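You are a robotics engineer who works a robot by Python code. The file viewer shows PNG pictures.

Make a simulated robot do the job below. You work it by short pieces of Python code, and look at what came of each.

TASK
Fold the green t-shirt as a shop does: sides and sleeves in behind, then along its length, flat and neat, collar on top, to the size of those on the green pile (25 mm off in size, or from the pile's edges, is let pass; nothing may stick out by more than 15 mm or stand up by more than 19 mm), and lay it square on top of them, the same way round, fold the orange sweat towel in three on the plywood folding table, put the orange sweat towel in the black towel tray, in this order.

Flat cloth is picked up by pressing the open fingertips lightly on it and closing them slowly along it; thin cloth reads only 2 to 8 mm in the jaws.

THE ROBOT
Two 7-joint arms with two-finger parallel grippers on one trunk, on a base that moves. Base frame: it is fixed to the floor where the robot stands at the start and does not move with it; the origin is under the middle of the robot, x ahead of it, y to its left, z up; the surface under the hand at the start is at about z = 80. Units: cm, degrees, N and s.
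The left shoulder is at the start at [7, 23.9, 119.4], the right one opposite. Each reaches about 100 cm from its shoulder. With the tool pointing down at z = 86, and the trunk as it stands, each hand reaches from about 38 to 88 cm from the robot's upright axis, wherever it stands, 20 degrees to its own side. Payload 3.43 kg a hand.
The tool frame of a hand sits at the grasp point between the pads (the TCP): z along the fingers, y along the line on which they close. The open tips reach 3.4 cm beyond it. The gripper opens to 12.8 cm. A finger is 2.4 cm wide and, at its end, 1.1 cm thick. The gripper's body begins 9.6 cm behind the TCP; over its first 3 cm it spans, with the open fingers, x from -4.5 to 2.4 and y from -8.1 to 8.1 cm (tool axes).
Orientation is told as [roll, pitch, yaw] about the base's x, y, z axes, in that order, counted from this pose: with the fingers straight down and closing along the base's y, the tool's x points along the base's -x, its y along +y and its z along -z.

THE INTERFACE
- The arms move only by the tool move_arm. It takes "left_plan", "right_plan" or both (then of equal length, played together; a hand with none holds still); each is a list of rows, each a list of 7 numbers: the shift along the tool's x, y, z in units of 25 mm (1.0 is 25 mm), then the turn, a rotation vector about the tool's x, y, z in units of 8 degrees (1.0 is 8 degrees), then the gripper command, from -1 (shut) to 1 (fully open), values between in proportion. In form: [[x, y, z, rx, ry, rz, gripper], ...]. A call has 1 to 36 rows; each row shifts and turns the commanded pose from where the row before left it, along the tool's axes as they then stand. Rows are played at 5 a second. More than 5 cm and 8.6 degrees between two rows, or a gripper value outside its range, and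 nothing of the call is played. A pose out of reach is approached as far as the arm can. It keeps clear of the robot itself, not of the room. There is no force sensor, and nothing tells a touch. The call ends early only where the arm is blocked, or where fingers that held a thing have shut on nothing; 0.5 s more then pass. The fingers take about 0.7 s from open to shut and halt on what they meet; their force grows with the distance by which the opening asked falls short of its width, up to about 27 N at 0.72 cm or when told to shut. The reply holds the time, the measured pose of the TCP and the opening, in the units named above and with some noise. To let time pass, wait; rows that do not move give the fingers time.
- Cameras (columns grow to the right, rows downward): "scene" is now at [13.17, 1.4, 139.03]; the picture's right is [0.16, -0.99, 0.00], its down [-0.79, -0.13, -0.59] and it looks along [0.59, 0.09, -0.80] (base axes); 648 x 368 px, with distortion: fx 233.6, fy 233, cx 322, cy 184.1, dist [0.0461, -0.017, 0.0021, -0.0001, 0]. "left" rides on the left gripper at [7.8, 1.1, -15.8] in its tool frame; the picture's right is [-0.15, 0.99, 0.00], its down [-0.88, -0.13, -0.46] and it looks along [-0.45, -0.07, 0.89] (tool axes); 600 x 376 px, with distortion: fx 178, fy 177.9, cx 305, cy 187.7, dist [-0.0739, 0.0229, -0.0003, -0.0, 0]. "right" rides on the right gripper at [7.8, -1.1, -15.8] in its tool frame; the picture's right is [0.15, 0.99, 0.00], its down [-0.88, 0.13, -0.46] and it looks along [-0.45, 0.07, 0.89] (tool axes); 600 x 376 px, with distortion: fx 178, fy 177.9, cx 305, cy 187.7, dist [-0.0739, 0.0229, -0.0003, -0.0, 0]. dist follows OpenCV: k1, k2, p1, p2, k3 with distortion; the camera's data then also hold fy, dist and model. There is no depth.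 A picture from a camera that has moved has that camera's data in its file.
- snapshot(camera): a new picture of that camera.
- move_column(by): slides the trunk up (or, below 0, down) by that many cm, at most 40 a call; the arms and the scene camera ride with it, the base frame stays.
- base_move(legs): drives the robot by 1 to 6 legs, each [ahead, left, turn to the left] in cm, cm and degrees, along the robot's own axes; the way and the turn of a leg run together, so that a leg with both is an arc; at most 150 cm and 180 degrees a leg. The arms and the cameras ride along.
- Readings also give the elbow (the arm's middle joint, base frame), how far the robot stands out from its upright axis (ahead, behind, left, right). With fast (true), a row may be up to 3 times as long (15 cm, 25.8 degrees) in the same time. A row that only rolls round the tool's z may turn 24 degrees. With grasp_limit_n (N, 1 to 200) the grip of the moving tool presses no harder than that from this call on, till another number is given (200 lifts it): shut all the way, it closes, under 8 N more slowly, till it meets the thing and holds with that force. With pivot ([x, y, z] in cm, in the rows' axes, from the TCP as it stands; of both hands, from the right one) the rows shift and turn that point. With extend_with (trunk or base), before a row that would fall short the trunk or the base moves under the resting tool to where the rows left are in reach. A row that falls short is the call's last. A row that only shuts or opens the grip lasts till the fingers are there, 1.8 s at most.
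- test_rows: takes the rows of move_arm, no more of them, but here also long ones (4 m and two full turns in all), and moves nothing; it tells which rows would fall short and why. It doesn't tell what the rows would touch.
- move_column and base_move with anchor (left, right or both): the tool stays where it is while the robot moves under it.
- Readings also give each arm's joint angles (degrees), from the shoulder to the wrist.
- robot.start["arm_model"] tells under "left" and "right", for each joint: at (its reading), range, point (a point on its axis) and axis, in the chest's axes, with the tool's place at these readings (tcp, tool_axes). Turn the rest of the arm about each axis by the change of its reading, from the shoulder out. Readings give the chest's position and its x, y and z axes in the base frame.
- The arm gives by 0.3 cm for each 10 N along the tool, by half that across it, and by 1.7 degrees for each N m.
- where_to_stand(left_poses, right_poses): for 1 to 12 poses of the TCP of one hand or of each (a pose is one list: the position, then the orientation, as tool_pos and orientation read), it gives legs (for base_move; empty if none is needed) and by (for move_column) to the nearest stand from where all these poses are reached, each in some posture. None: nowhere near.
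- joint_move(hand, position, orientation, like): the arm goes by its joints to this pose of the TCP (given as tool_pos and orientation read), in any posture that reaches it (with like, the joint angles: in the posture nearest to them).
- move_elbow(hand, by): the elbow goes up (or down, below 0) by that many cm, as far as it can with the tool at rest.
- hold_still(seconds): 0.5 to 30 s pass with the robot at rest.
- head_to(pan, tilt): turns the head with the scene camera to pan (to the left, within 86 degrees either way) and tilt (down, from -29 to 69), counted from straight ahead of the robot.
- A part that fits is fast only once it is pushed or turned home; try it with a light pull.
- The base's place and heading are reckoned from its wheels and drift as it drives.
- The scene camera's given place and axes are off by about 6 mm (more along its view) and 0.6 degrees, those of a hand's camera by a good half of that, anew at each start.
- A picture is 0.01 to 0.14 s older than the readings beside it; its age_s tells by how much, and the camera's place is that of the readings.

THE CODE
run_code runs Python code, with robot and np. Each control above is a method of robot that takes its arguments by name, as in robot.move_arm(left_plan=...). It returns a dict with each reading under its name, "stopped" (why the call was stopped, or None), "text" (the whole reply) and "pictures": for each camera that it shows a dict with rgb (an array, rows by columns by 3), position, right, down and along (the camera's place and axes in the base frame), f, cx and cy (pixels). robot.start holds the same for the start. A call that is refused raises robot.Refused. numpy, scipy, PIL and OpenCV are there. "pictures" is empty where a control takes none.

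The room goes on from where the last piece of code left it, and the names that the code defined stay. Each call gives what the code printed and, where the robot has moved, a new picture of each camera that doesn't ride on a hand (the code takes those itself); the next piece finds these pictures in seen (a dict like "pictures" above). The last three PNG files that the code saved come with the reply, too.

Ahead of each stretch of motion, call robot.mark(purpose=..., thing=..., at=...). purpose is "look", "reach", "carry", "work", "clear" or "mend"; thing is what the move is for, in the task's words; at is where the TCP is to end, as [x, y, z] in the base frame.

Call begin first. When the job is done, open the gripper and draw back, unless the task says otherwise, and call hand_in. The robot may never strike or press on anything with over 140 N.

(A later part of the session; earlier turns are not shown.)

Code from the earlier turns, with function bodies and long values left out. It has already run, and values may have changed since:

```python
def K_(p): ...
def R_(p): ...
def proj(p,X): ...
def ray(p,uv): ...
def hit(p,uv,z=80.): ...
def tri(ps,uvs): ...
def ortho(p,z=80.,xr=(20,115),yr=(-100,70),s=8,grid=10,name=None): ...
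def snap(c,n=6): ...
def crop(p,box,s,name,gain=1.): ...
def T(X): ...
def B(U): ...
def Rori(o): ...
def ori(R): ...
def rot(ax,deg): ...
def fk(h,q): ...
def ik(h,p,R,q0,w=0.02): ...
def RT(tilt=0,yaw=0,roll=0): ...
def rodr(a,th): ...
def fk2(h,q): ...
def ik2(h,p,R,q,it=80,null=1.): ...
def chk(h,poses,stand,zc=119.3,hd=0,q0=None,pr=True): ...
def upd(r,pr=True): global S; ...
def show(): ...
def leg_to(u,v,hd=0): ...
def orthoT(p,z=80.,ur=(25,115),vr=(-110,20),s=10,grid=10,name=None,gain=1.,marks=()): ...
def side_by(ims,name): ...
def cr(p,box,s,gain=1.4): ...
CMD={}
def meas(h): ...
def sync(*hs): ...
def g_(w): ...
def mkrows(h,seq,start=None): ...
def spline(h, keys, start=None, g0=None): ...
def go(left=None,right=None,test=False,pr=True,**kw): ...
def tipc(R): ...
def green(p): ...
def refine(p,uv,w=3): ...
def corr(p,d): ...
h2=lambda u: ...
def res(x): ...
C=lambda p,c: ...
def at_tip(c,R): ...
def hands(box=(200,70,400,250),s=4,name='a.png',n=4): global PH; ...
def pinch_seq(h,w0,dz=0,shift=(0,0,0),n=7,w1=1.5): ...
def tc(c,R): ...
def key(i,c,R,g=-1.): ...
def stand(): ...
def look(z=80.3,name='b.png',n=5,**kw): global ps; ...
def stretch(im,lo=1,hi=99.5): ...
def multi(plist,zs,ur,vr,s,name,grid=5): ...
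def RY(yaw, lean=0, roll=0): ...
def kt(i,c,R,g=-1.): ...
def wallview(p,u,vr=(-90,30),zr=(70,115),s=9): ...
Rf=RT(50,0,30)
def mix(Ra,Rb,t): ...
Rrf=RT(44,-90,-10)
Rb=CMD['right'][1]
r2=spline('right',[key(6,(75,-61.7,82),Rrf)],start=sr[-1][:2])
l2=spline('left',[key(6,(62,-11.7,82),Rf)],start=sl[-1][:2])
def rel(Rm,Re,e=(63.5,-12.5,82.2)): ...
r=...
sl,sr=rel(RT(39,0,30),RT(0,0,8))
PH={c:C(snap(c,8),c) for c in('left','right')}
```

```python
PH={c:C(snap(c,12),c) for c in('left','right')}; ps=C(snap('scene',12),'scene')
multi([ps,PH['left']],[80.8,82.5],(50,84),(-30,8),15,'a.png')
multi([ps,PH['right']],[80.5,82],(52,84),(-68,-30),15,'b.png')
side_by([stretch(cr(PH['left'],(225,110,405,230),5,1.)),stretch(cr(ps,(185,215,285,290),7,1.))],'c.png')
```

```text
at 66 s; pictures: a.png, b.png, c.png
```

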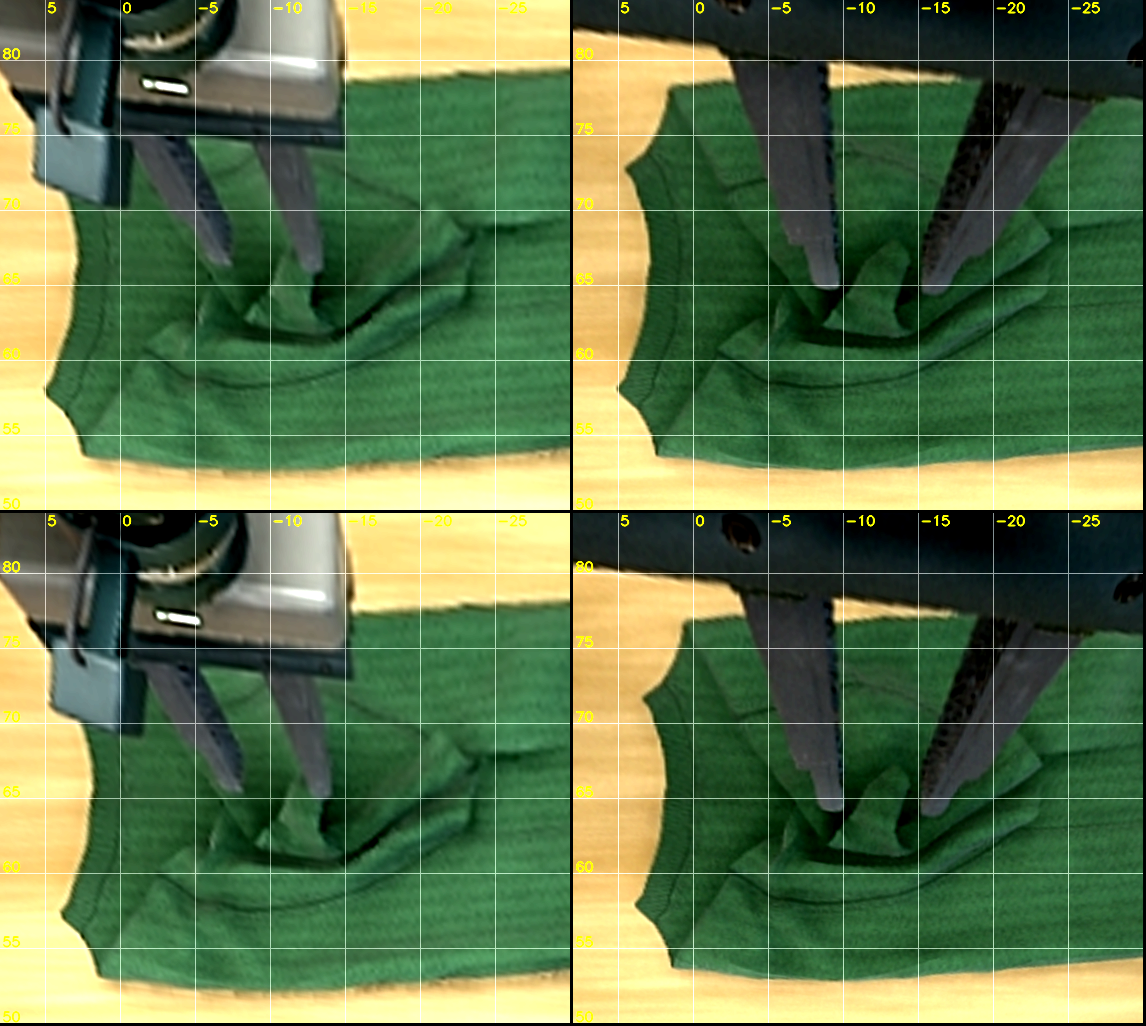

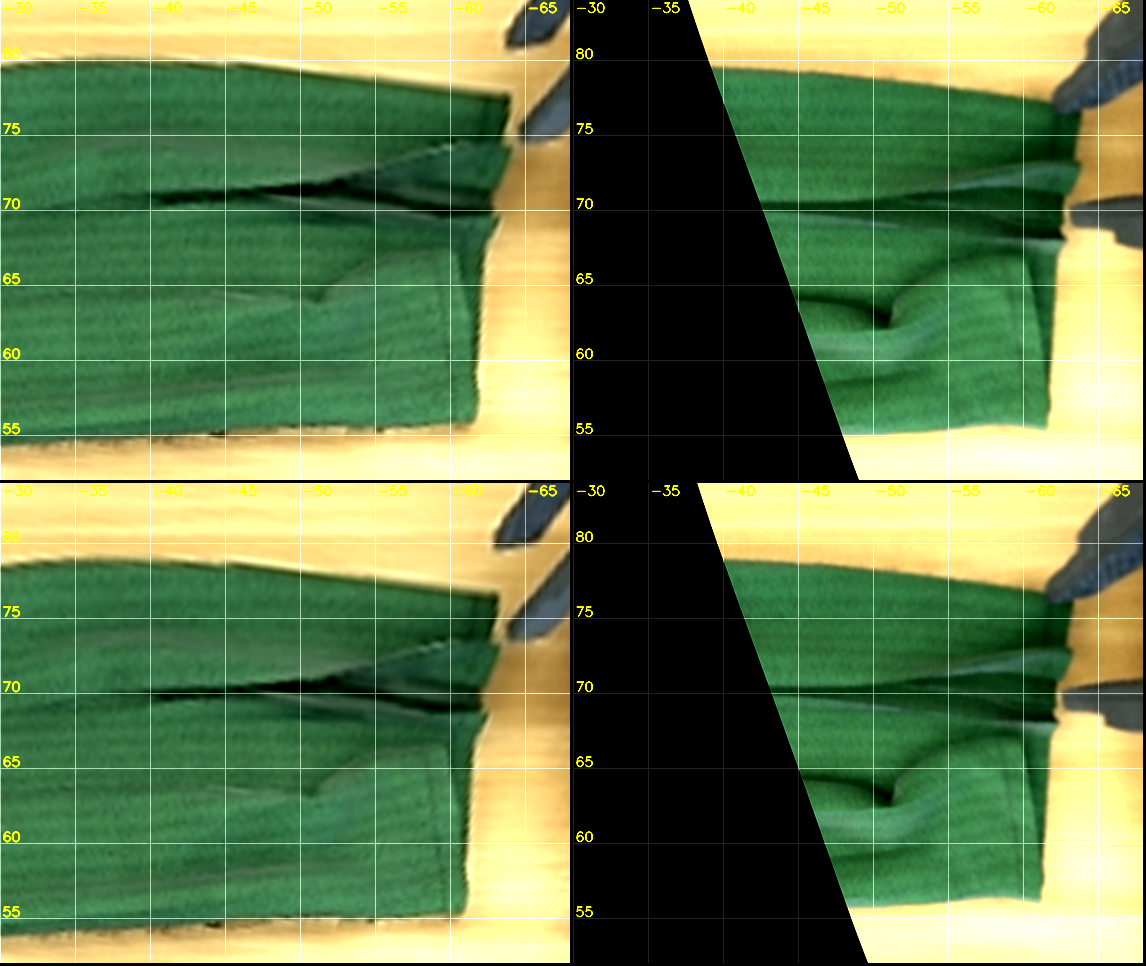

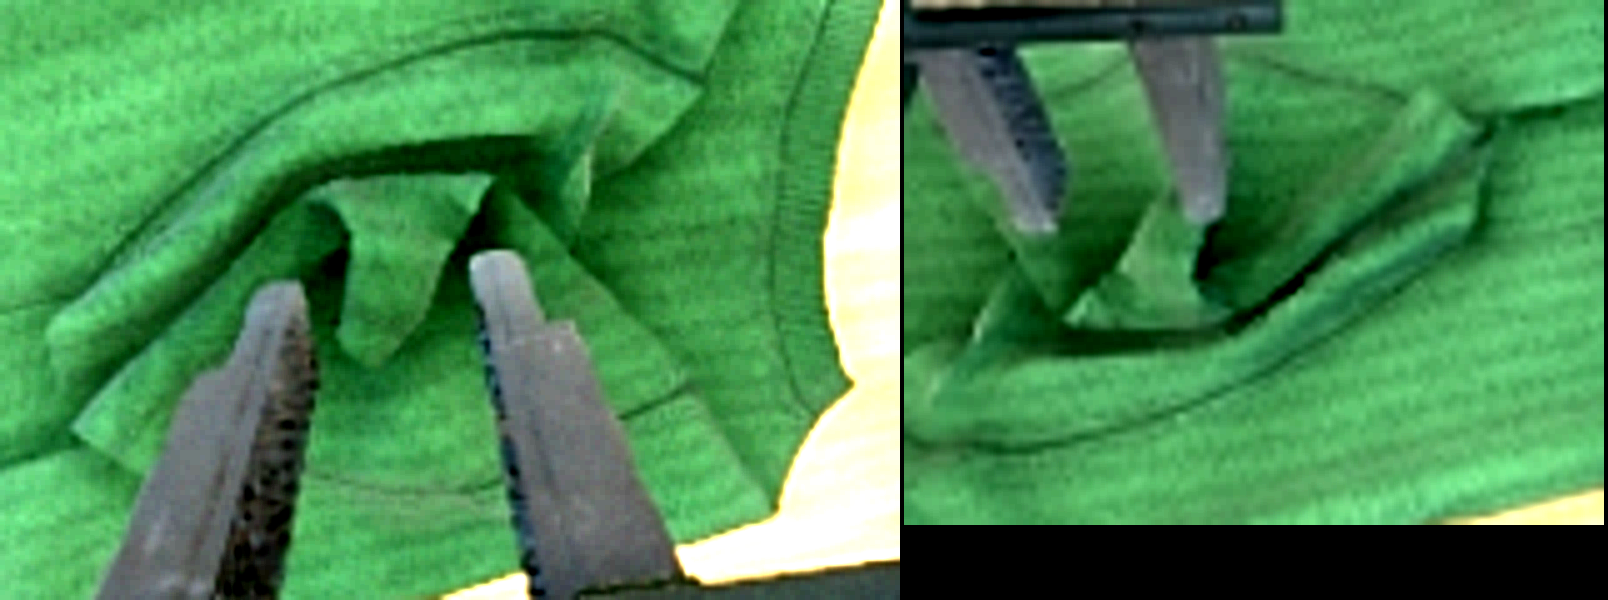

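```python
def low(R,w):  # how far the lowest corner of the fingers lies under the centre of their ends
    return 1.2*abs(R[2,0])+(w/2+1.1)*abs(R[2,1])
RL=RY(0,-8); RR=RY(-90)
sl=spline('left',[kt(8,(76.8,-9.5,84),RL,g_(10)),kt(13,(77.3,-9.5,80.5),RL,g_(10)),kt(14,(77.4,-9.5,80.42),RL,g_(10)),kt(23,(81.1,-9.3,80.42),RL,g_(10)),kt(24,(81.2,-9.3,80.6),RL,g_(10)),kt(30,(81.5,-9.3,88),RL,g_(7))])
sr=spline('right',[kt(8,(76.1,-59.8,84.5),RR,g_(0)),kt(13,(76.3,-59.8,80.4),RR,g_(0)),kt(14,(76.4,-59.8,80.32),RR,g_(0)),kt(23,(82.2,-59.6,80.32),RR,g_(0)),kt(24,(82.3,-59.6,80.5),RR,g_(0)),kt(30,(82.5,-59.6,88),RR,g_(0))])
r=go(left=sl,right=sr,test=True)
if 'every row' in r['text']:
    robot.mark(purpose='mend',thing='green t-shirt: pull the rucks out by the far fold',at=B([81,-9.3,84]).round(1).tolist())
    go(left=sl,right=sr)
    PH={c:C(snap(c,8),c) for c in('left','right')}; look(n=8,ur=(48,92))
    side_by([cr(PH['left'],(150,20,450,240),2.6,1.7),cr(PH['right'],(130,50,410,270),2.8,1.4)],'c.png')
```

```text
left_plan 30 max step 2.4 cm 2.0 deg
right_plan 30 max step 1.7 cm 1.8 deg
every row is in reach
left T [80.73 -9.27 91.59] oriT [-0.1  8.1 -0.1] w 7.0 q [100.7, 37.9, -113.1, 97.4, 103.3, -77.0, 55.3] elb [ 63.  16. 125.]
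right T [ 82.45 -59.53  91.35] oriT [  0.1   0.1 -89.7] w 0.0 q [101.2, 44.2, -113.5, 100.0, -84.8, 73.0, -37.2] elb [ 60. -83. 125.]
t 73.5 base T [ 20.7 -31.4] hd -0.7 chest z 119.55 head [-8.0, 50.1]
left meas-cmd [-0.05  0.03  0.06]
right meas-cmd [-0.05  0.07 -0.05]
at 74 s; pictures: scene, b.png, c.png
```

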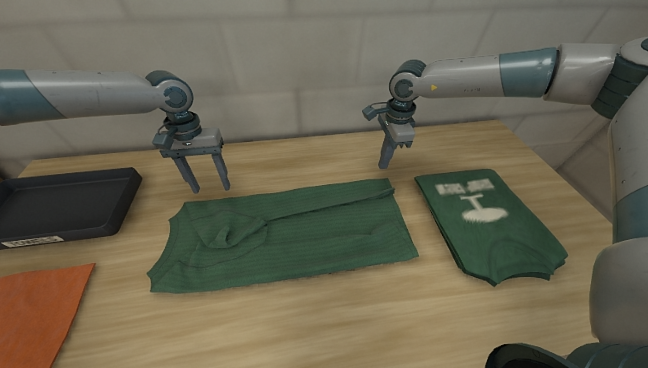

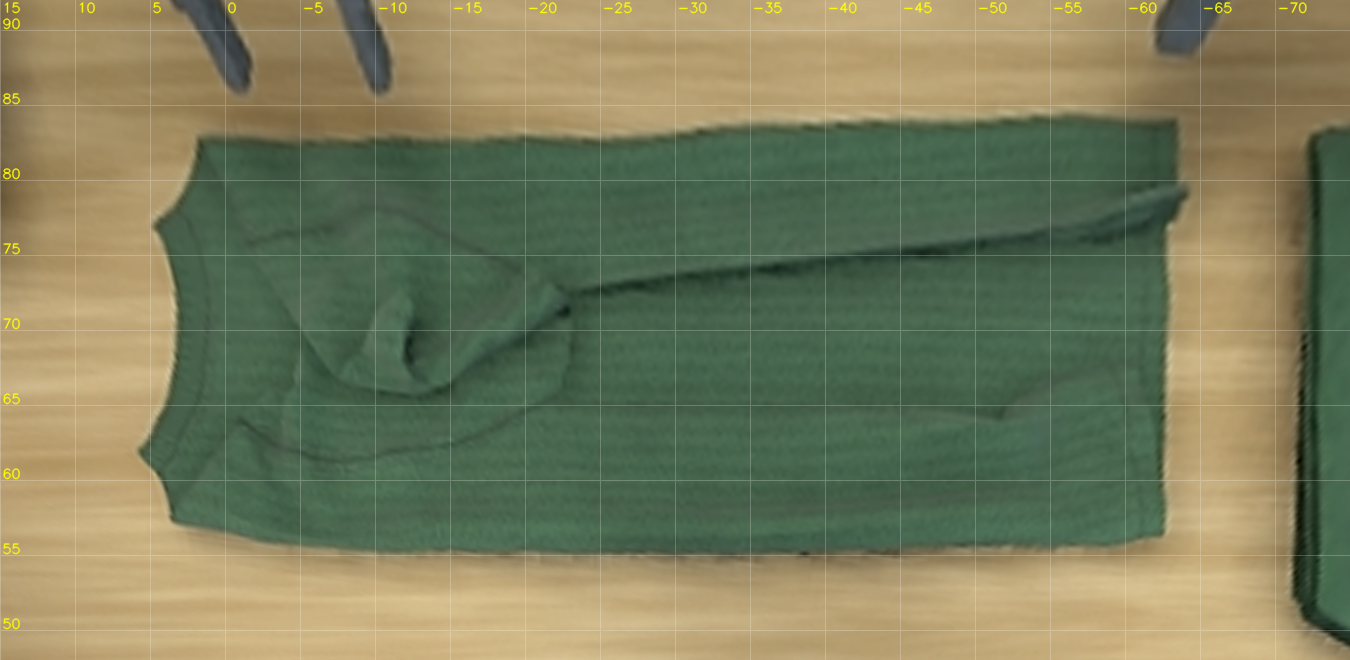

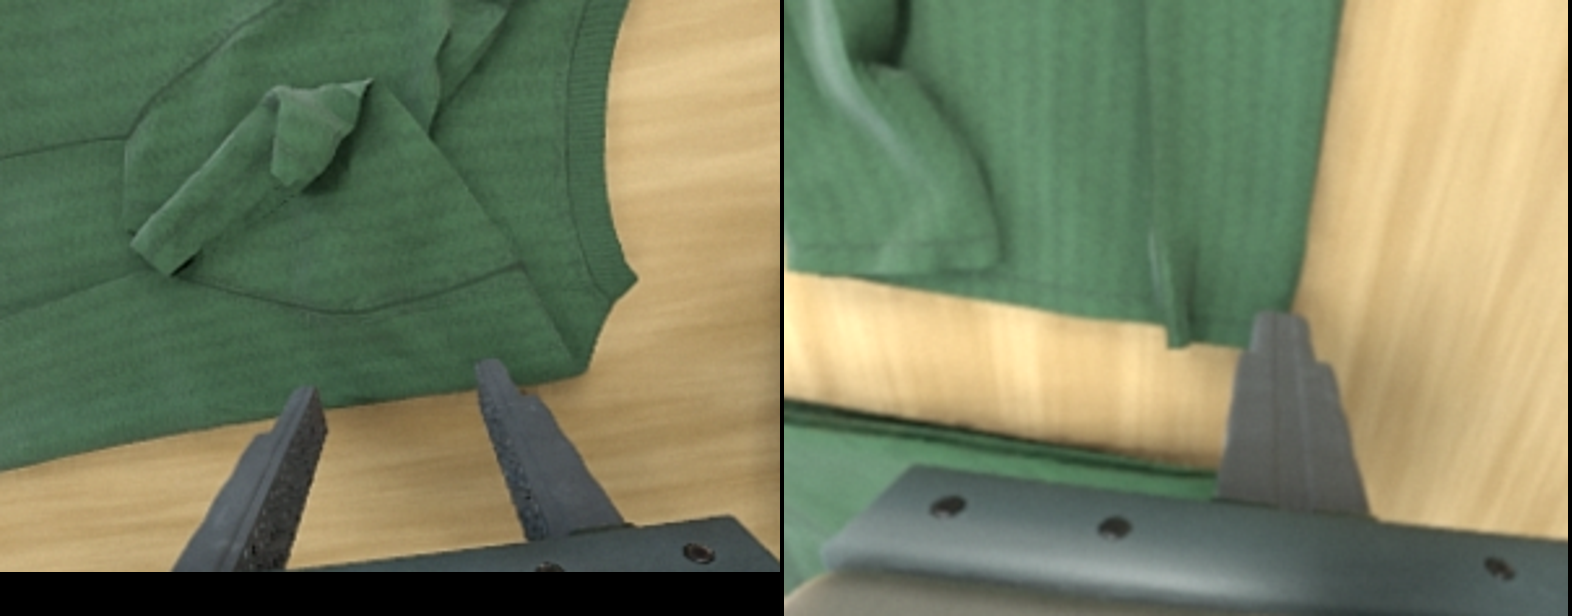

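```python
show()
PH={c:C(snap(c,12),c) for c in('left','right')}; ps=C(snap('scene',12),'scene')
multi([ps,PH['left']],[80.8,82.5],(53,85),(-30,8),15,'a.png')
multi([ps,PH['right']],[80.5,82.5],(53,87),(-68,-36),15,'b.png')
side_by([stretch(cr(PH['left'],(185,30,345,150),5,1.)),stretch(cr(ps,(185,195,285,270),8,1.))],'c.png')
print([T(p['position']).round(1) for p in (ps,PH['left'],PH['right'])])
```

```text
left T [80.73 -9.27 91.59] oriT [-0.1  8.1 -0.1] w 7.0 q [100.7, 37.9, -113.1, 97.4, 103.3, -77.0, 55.3] elb [ 63.  16. 125.]
right T [ 82.45 -59.53  91.35] oriT [  0.1   0.1 -89.7] w 0.0 q [101.2, 44.2, -113.5, 100.0, -84.8, 73.0, -37.2] elb [ 60. -83. 125.]
t 73.5 base T [ 20.7 -31.4] hd -0.7 chest z 119.55 head [-8.0, 50.1]
[array([ 34.9, -33. , 139.7]), array([ 75.1,  -7.9, 108.3]), array([ 81., -52., 107.])]
at 74 s; pictures: a.png, b.png, c.png
```

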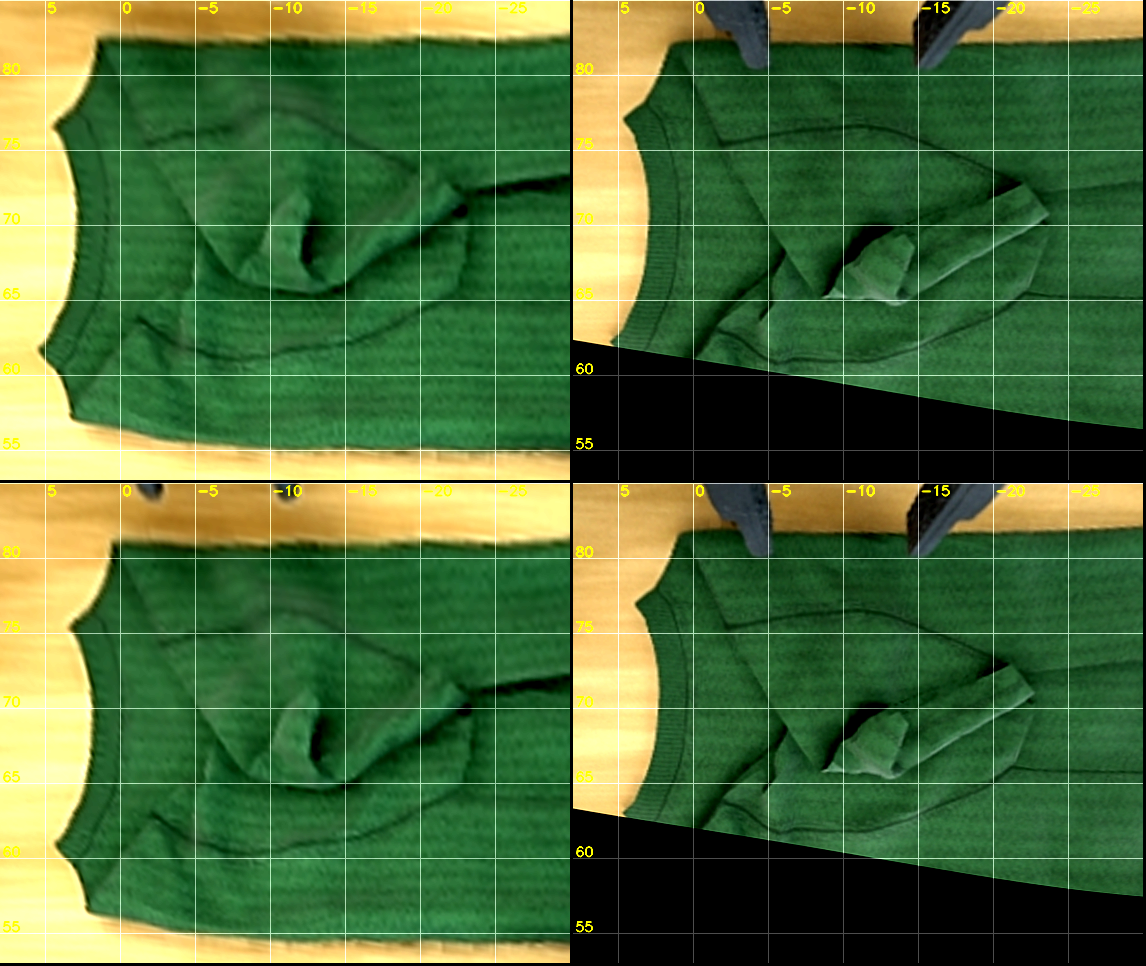

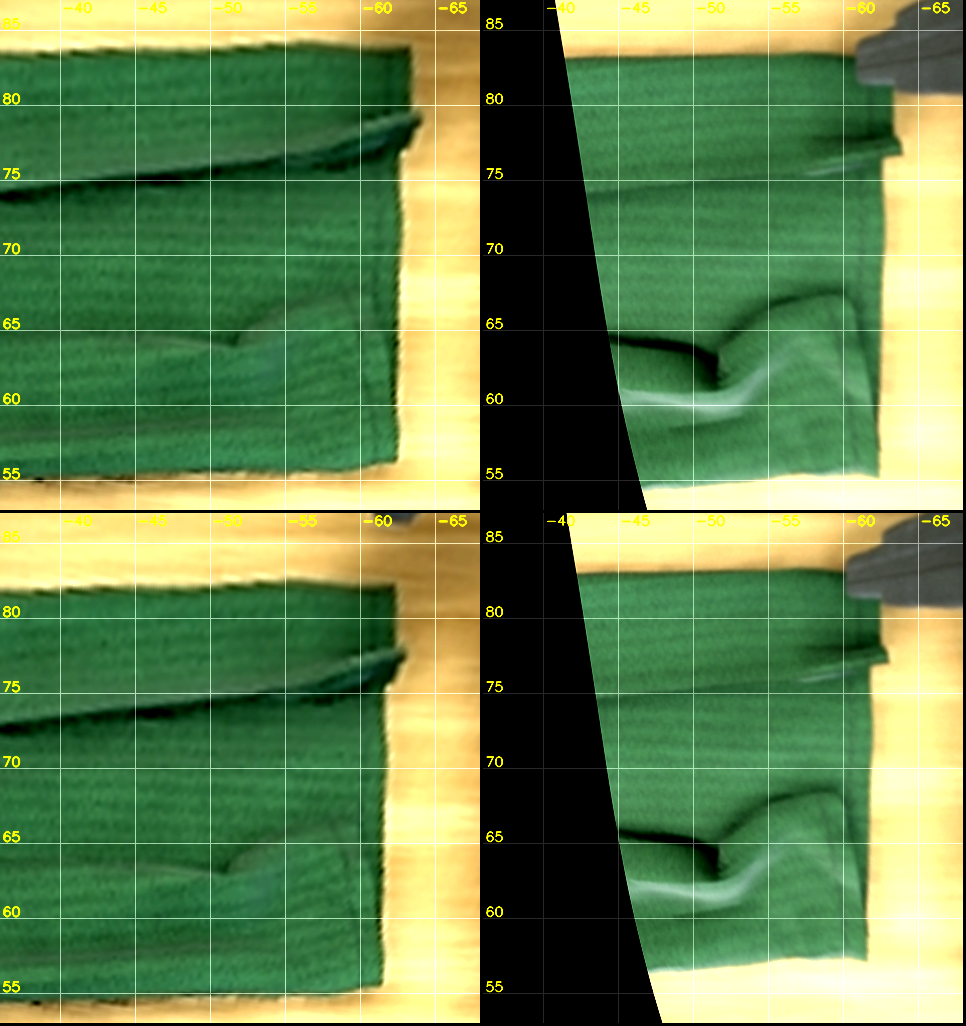

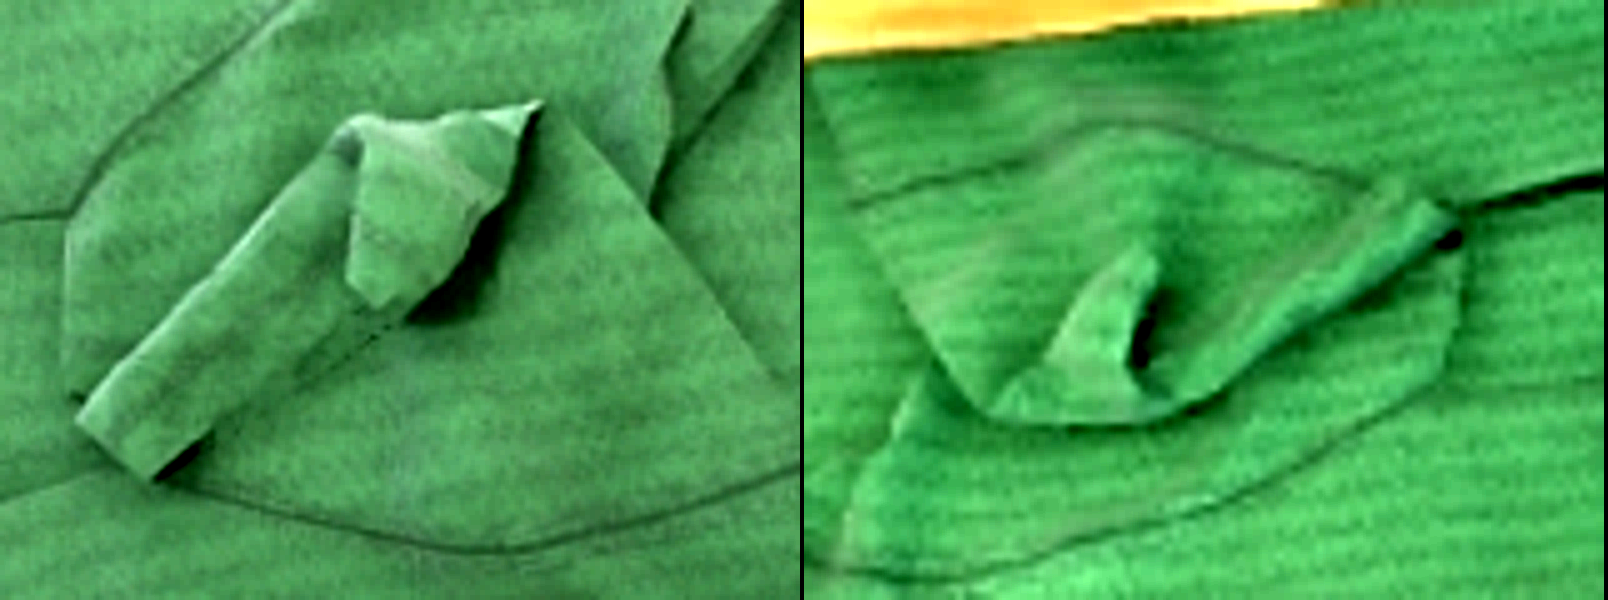

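```python
RL=RY(6,0); RR=RY(-90); R2=RY(-50,0)
sl=spline('left',[key(7,(76,-14.3,83.5),RL,g_(5.5)),key(11,(72.5,-14.6,81.8),RL,g_(5.5)),key(17,(66,-15.0,81.7),RL,g_(5.5)),key(22,(60.5,-15.3,81.75),RL,g_(5.5)),key(25,(58.5,-15.4,83.3),RL,g_(5.5)),key(31,(57.5,-18,89),RY(-10),g_(5))])
sr=spline('right',[key(7,(81.3,-61,82.6),RR,g_(0)),key(10,(79.8,-61,81.25),RR,g_(0)),key(16,(74,-61,81.15),RR,g_(0)),key(19,(71.5,-60.5,82.5),RR,g_(0)),key(25,(63,-51,86),RY(-65),g_(2.5)),key(31,(59.8,-45.8,84),R2,g_(2.5))])
r=go(left=sl,right=sr,test=True)
if 'every row' in r['text']:
    robot.mark(purpose='mend',thing='green t-shirt: brush the far cuff and hem corner flat',at=B([60.5,-15.3,85]).round(1).tolist())
    go(left=sl,right=sr)
    PH={c:C(snap(c,8),c) for c in('left','right')}; look(n=8,ur=(48,92))
    side_by([cr(PH['left'],(180,100,480,260),2.6,1.7),cr(PH['right'],(150,60,450,260),2.6,1.4)],'c.png')
```

```text
left_plan 31 max step 1.5 cm 3.7 deg
right_plan 31 max step 2.7 cm 5.6 deg
every row is in reach
left T [ 57.45 -17.96  92.49] oriT [-0.  -0.1 -9.9] w 4.9 q [103.4, 33.1, -113.5, 144.0, 83.3, -71.6, 100.2] elb [ 65.  13. 127.]
right T [ 59.78 -45.74  87.4 ] oriT [ -0.2  -0.1 -50.2] w 2.5 q [96.9, 33.5, -116.2, 138.3, -103.4, 71.2, -24.5] elb [ 65. -77. 123.]
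t 80.5 base T [ 20.7 -31.4] hd -0.7 chest z 119.81 head [-8.0, 50.1]
left meas-cmd [-0.05  0.04  0.09]
right meas-cmd [-0.02  0.06  0.  ]
at 81 s; pictures: scene, b.png, c.png
```

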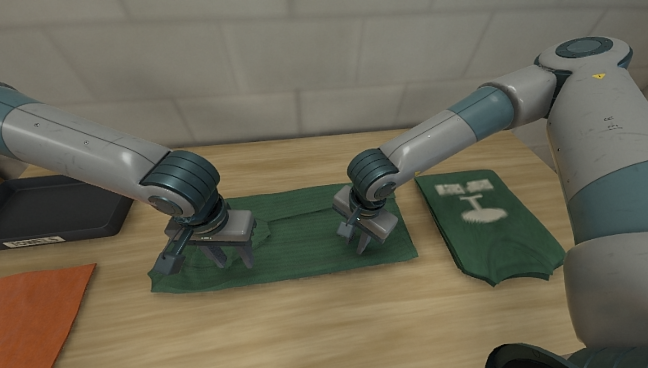

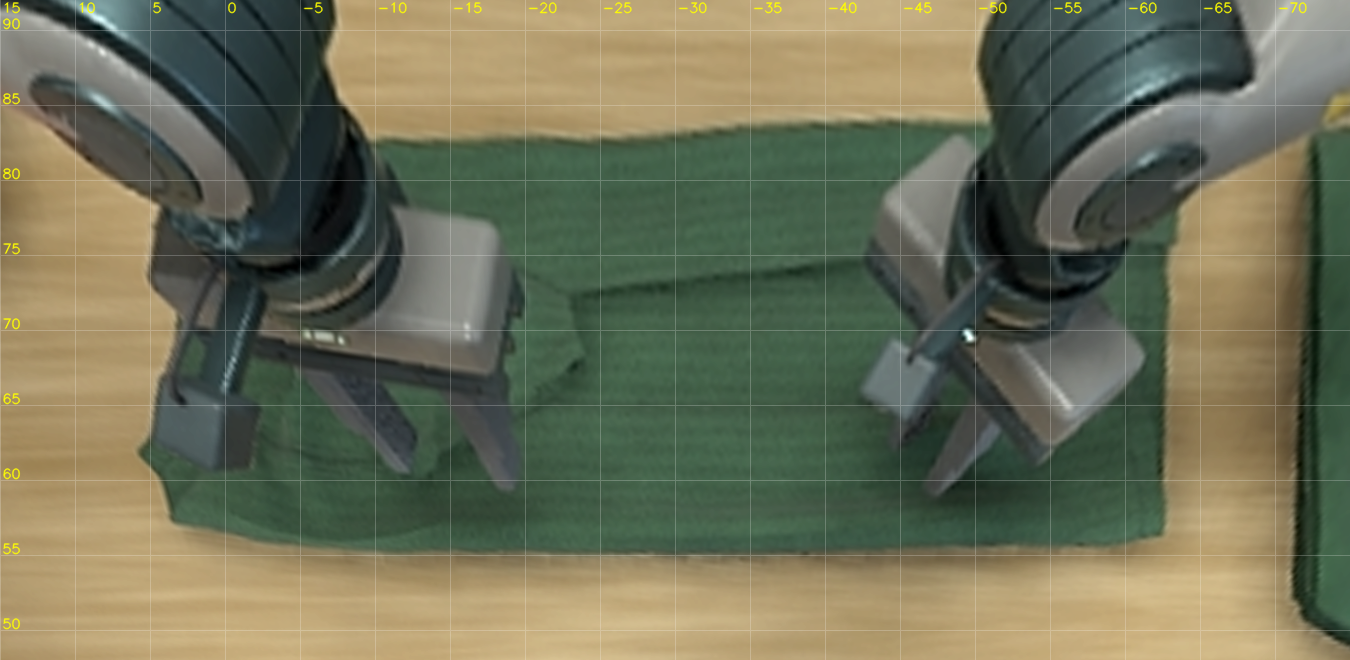

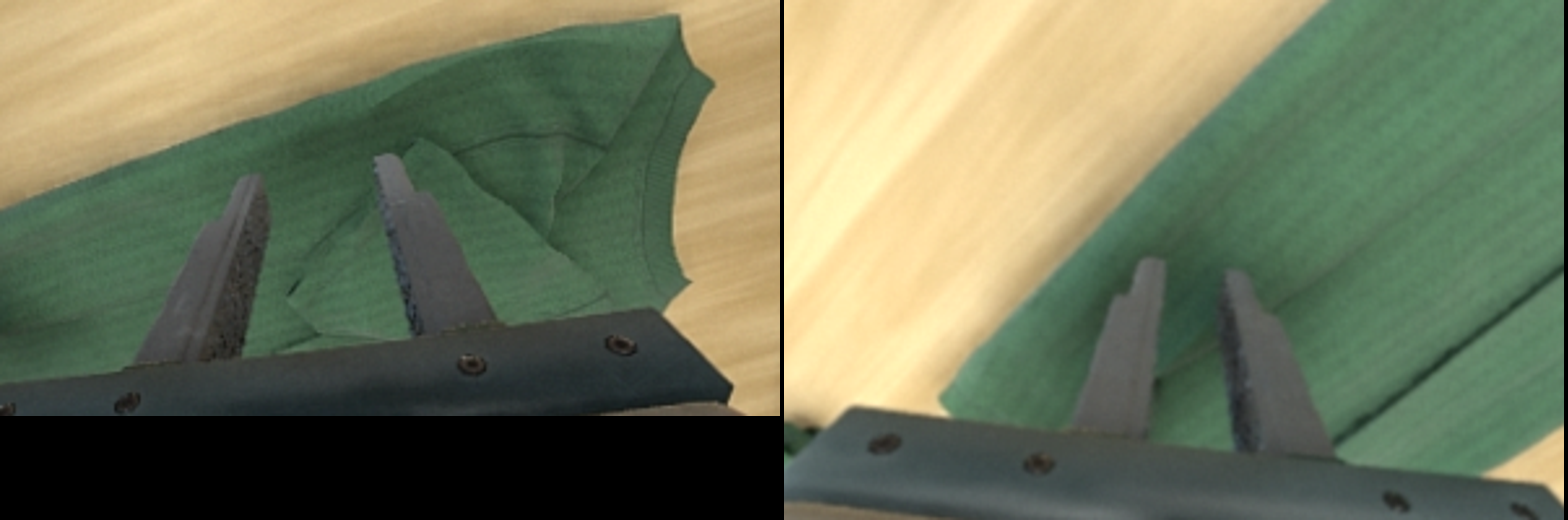

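```python
RLh=RY(-45,12); RRh=RY(-135,12)
sr=spline('right',[key(4,(60.3,-46.6,81.3),R2,g_(2.5)),key(9,(63.8,-50.6,81.2),R2,g_(2.5)),key(14,(67.8,-55.2,81.25),R2,g_(2.5)),key(17,(70.5,-57.5,83),RY(-55),g_(3)),key(33,(81.5,-61,86),RRh,g_(4.5))])
sl=spline('left',[key(14,(57,-24,89),RY(-18,3),g_(5)),key(33,(57.5,-58,87),RLh,g_(4.5))])
r=go(left=sl,right=sr,test=True)
# the whole fold, tested only
def after(h,seq,keys): return spline(h,keys,start=seq[-1][:2],g0=seq[-1][2])
l0=spline('left',[key(8,(57.5,-58,87),RLh,g_(4.5)),key(12,(60.3,-58.1,80.7),RLh,-1),key(18,(60.3,-45,94),RY(-22,12),-1),key(24,(60.3,-30,106),RY(0,10),-1)])
r0=spline('right',[key(8,(81.5,-61,86),RRh,g_(4.5)),key(12,(79,-59,80.7),RRh,-1),key(18,(79,-46,94),RY(-158,12),-1),key(24,(79,-31,106),RY(-180,10),-1)])
r=go(left=l0,right=r0,test=True)
```

```text
left_plan 33 max step 2.4 cm 1.9 deg
right_plan 33 max step 1.5 cm 6.6 deg
every row is in reach
left_plan 24 max step 6.8 cm 6.4 deg
right_plan 24 max step 4.6 cm 14.8 deg
every row is in reach
at 81 s; pictures: scene
```

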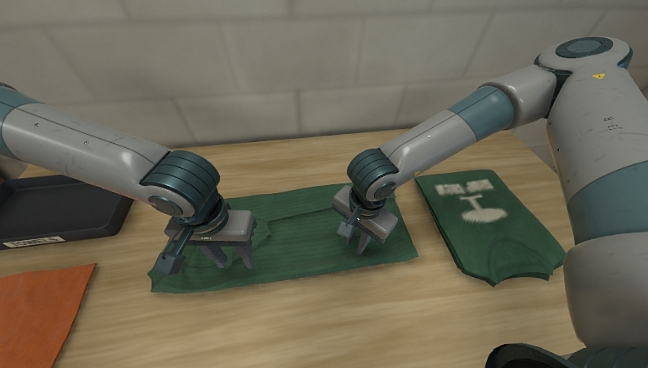

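```python
robot.mark(purpose='reach',thing='green t-shirt (both hem corners, smoothing the flap on the way)',at=B([80.6,-60.6,84]).round(1).tolist())
go(left=sl,right=sr)
PH={c:C(snap(c,8),c) for c in('left','right')}; look(n=8,ur=(48,92))
side_by([cr(PH['left'],(120,0,520,250),2,1.6),cr(PH['right'],(100,0,500,250),2,1.3)],'c.png')
side_by([orthoT(PH[c],z=80.5,ur=(50,90),vr=(-70,-35),s=20,grid=5,gain=g) for c,g in(('left',1.6),('right',1.3))],'a.png')
```

```text
left T [ 57.01 -57.42  90.35] oriT [  0.1 -11.8 -44.8] w 4.6 q [97.2, -19.0, -104.6, 103.5, 80.3, -69.9, 80.9] elb [ 67. -25. 124.]
right T [ 81.97 -60.5   89.27] oriT [-1.00e-01 -1.20e+01 -1.35e+02] w 4.53 q [101.5, 36.9, -119.7, 92.8, -80.1, 79.0, 6.0] elb [ 63. -79. 125.]
t 88.7 base T [ 20.7 -31.4] hd -0.7 chest z 119.77 head [-8.0, 50.1]
left meas-cmd [0.01 0.08 0.02]
right meas-cmd [-0.03 -0.   -0.06]
at 89 s; pictures: scene, b.png, c.png, a.png
```

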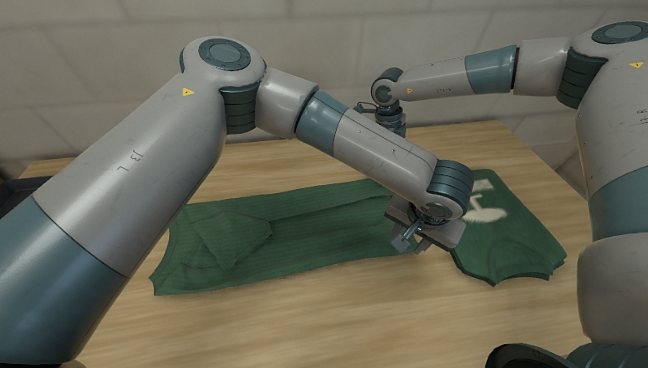

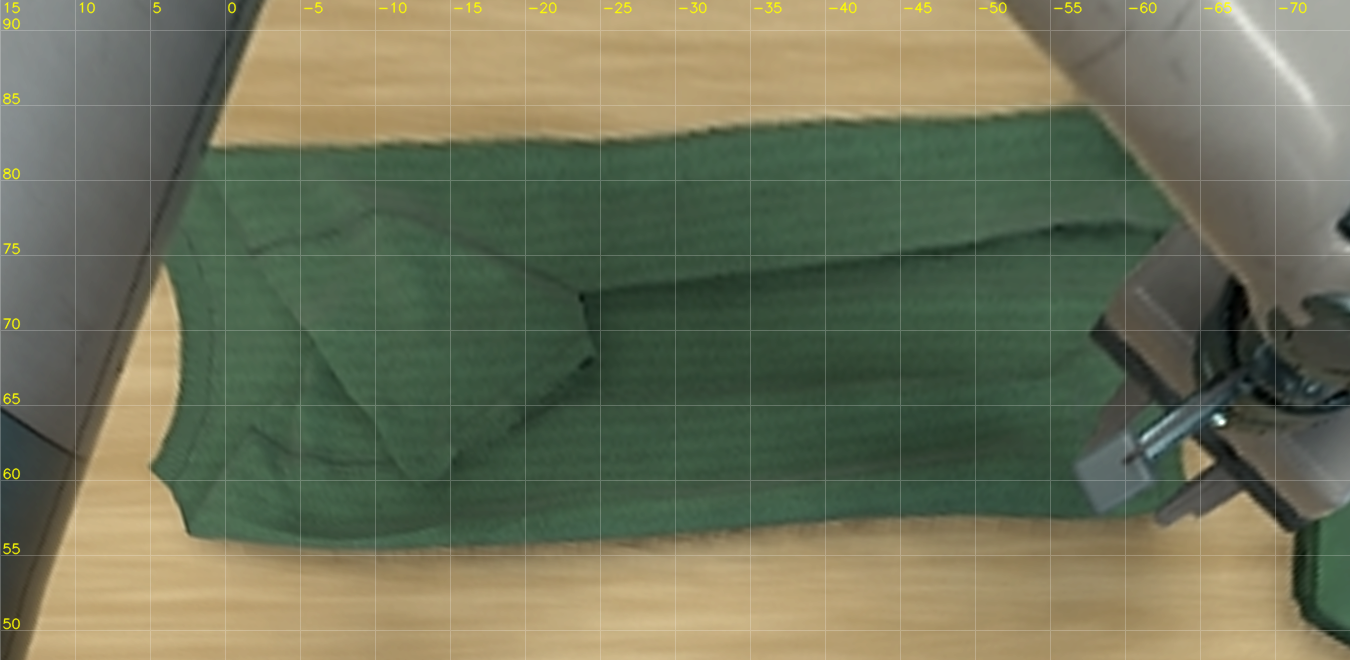

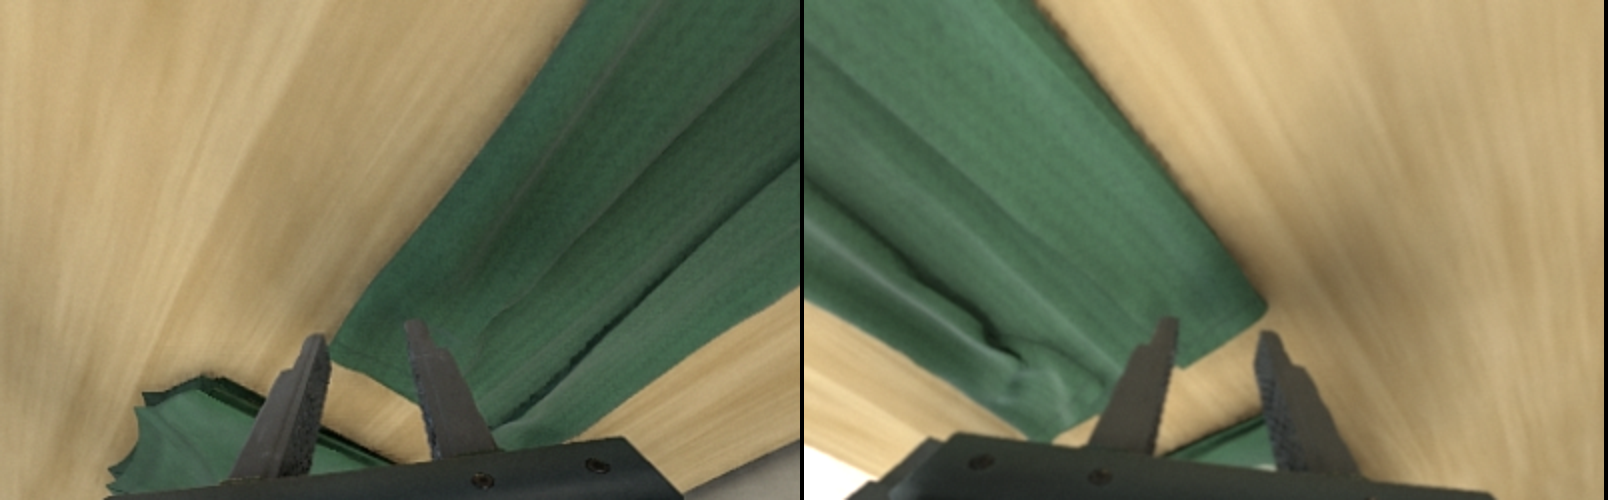

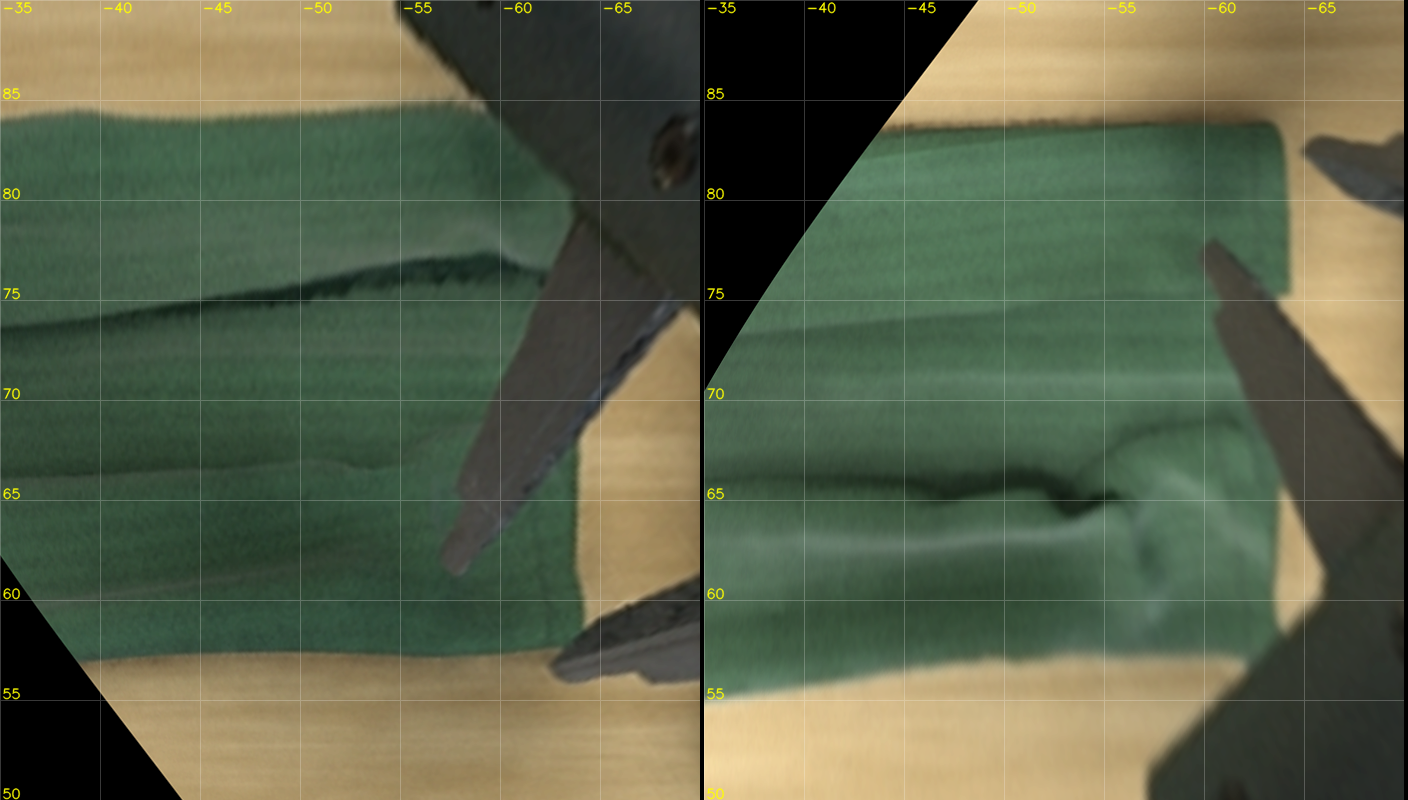

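```python
d=np.sqrt(.5)
RLh=RY(-45,10); RRh=RY(-135,10)
cl=np.array([60.25,-61.15,80.3])+0.6*np.array([-d,d,0]); crr=np.array([81.15,-61.05,80.2])+0.6*np.array([d,d,0])
sl=spline('left',[kt(5,cl+[0,0,2],RLh,g_(4.5)),kt(9,cl,RLh,g_(4.5))]); sr=spline('right',[kt(5,crr+[0,0,2],RRh,g_(4.5)),kt(9,crr,RRh,g_(4.5))])
l2=after('left',sl,[kt(5,cl+1.75*np.array([d,d,0]),RLh,-1)]); r2=after('right',sr,[kt(5,crr+1.75*np.array([-d,d,0]),RRh,-1)])
r=go(left=sl+l2,right=sr+r2,test=True)
if 'every row' in r['text']:
    go(left=sl,right=sr); hands()
```

```text
left_plan 14 max step 1.7 cm 0.5 deg
right_plan 14 max step 0.9 cm 0.5 deg
every row is in reach
left T [ 60.21 -61.1   84.03] oriT [  0.1 -10.  -45. ] w 4.47 q [87.8, -22.4, -107.8, 89.0, 78.0, -69.5, 70.6] elb [ 66. -27. 117.]
right T [ 81.14 -61.06  83.96] oriT [   0.   -10.2 -135. ] w 4.53 q [97.4, 37.8, -121.8, 93.5, -84.1, 72.6, 7.2] elb [ 63. -80. 123.]
t 91.1 base T [ 20.7 -31.4] hd -0.7 chest z 119.81 head [-8.0, 50.1]
left meas-cmd [-0.03  0.04  0.17]
right meas-cmd [-0.01 -0.01  0.2 ]
at 91 s; pictures: scene, a.png
```

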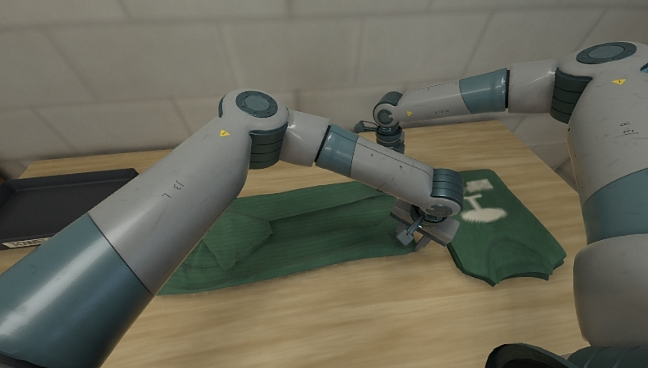

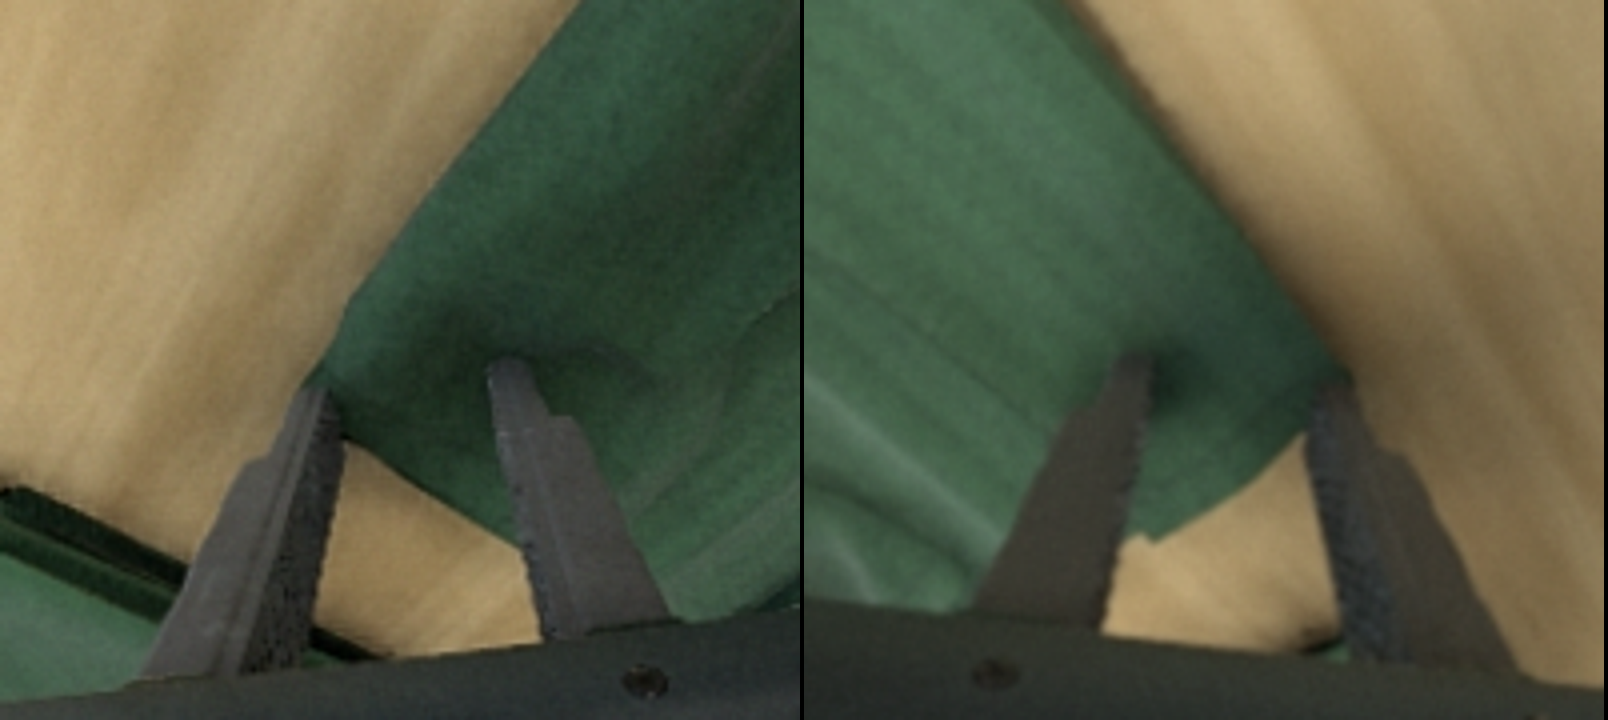

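```python
robot.mark(purpose='work',thing='green t-shirt: fold it along its length, hem to shoulders',at=B([78,-2,85]).round(1).tolist())
go(left=pinch_seq('left',4.5,-0.02,1.85*np.array([d,d,0]),n=7),right=pinch_seq('right',4.5,0.0,1.85*np.array([-d,d,0]),n=7))
hands()
```

```text
left T [ 61.49 -59.85  84.05] oriT [ -0.3  -9.9 -45.1] w 0.25 q [87.8, -20.1, -107.6, 90.0, 78.1, -69.1, 69.1] elb [ 67. -25. 117.]
right T [ 79.9  -59.73  83.98] oriT [   0.3   -9.7 -135. ] w 0.6 q [97.7, 37.7, -121.7, 96.9, -85.3, 72.1, 10.8] elb [ 63. -80. 123.]
t 93.2 base T [ 20.7 -31.4] hd -0.7 chest z 119.8 head [-8.0, 50.1]
left meas-cmd [-0.06 -0.01  0.21]
right meas-cmd [0.05 0.   0.22]
at 94 s; pictures: scene, a.png
```

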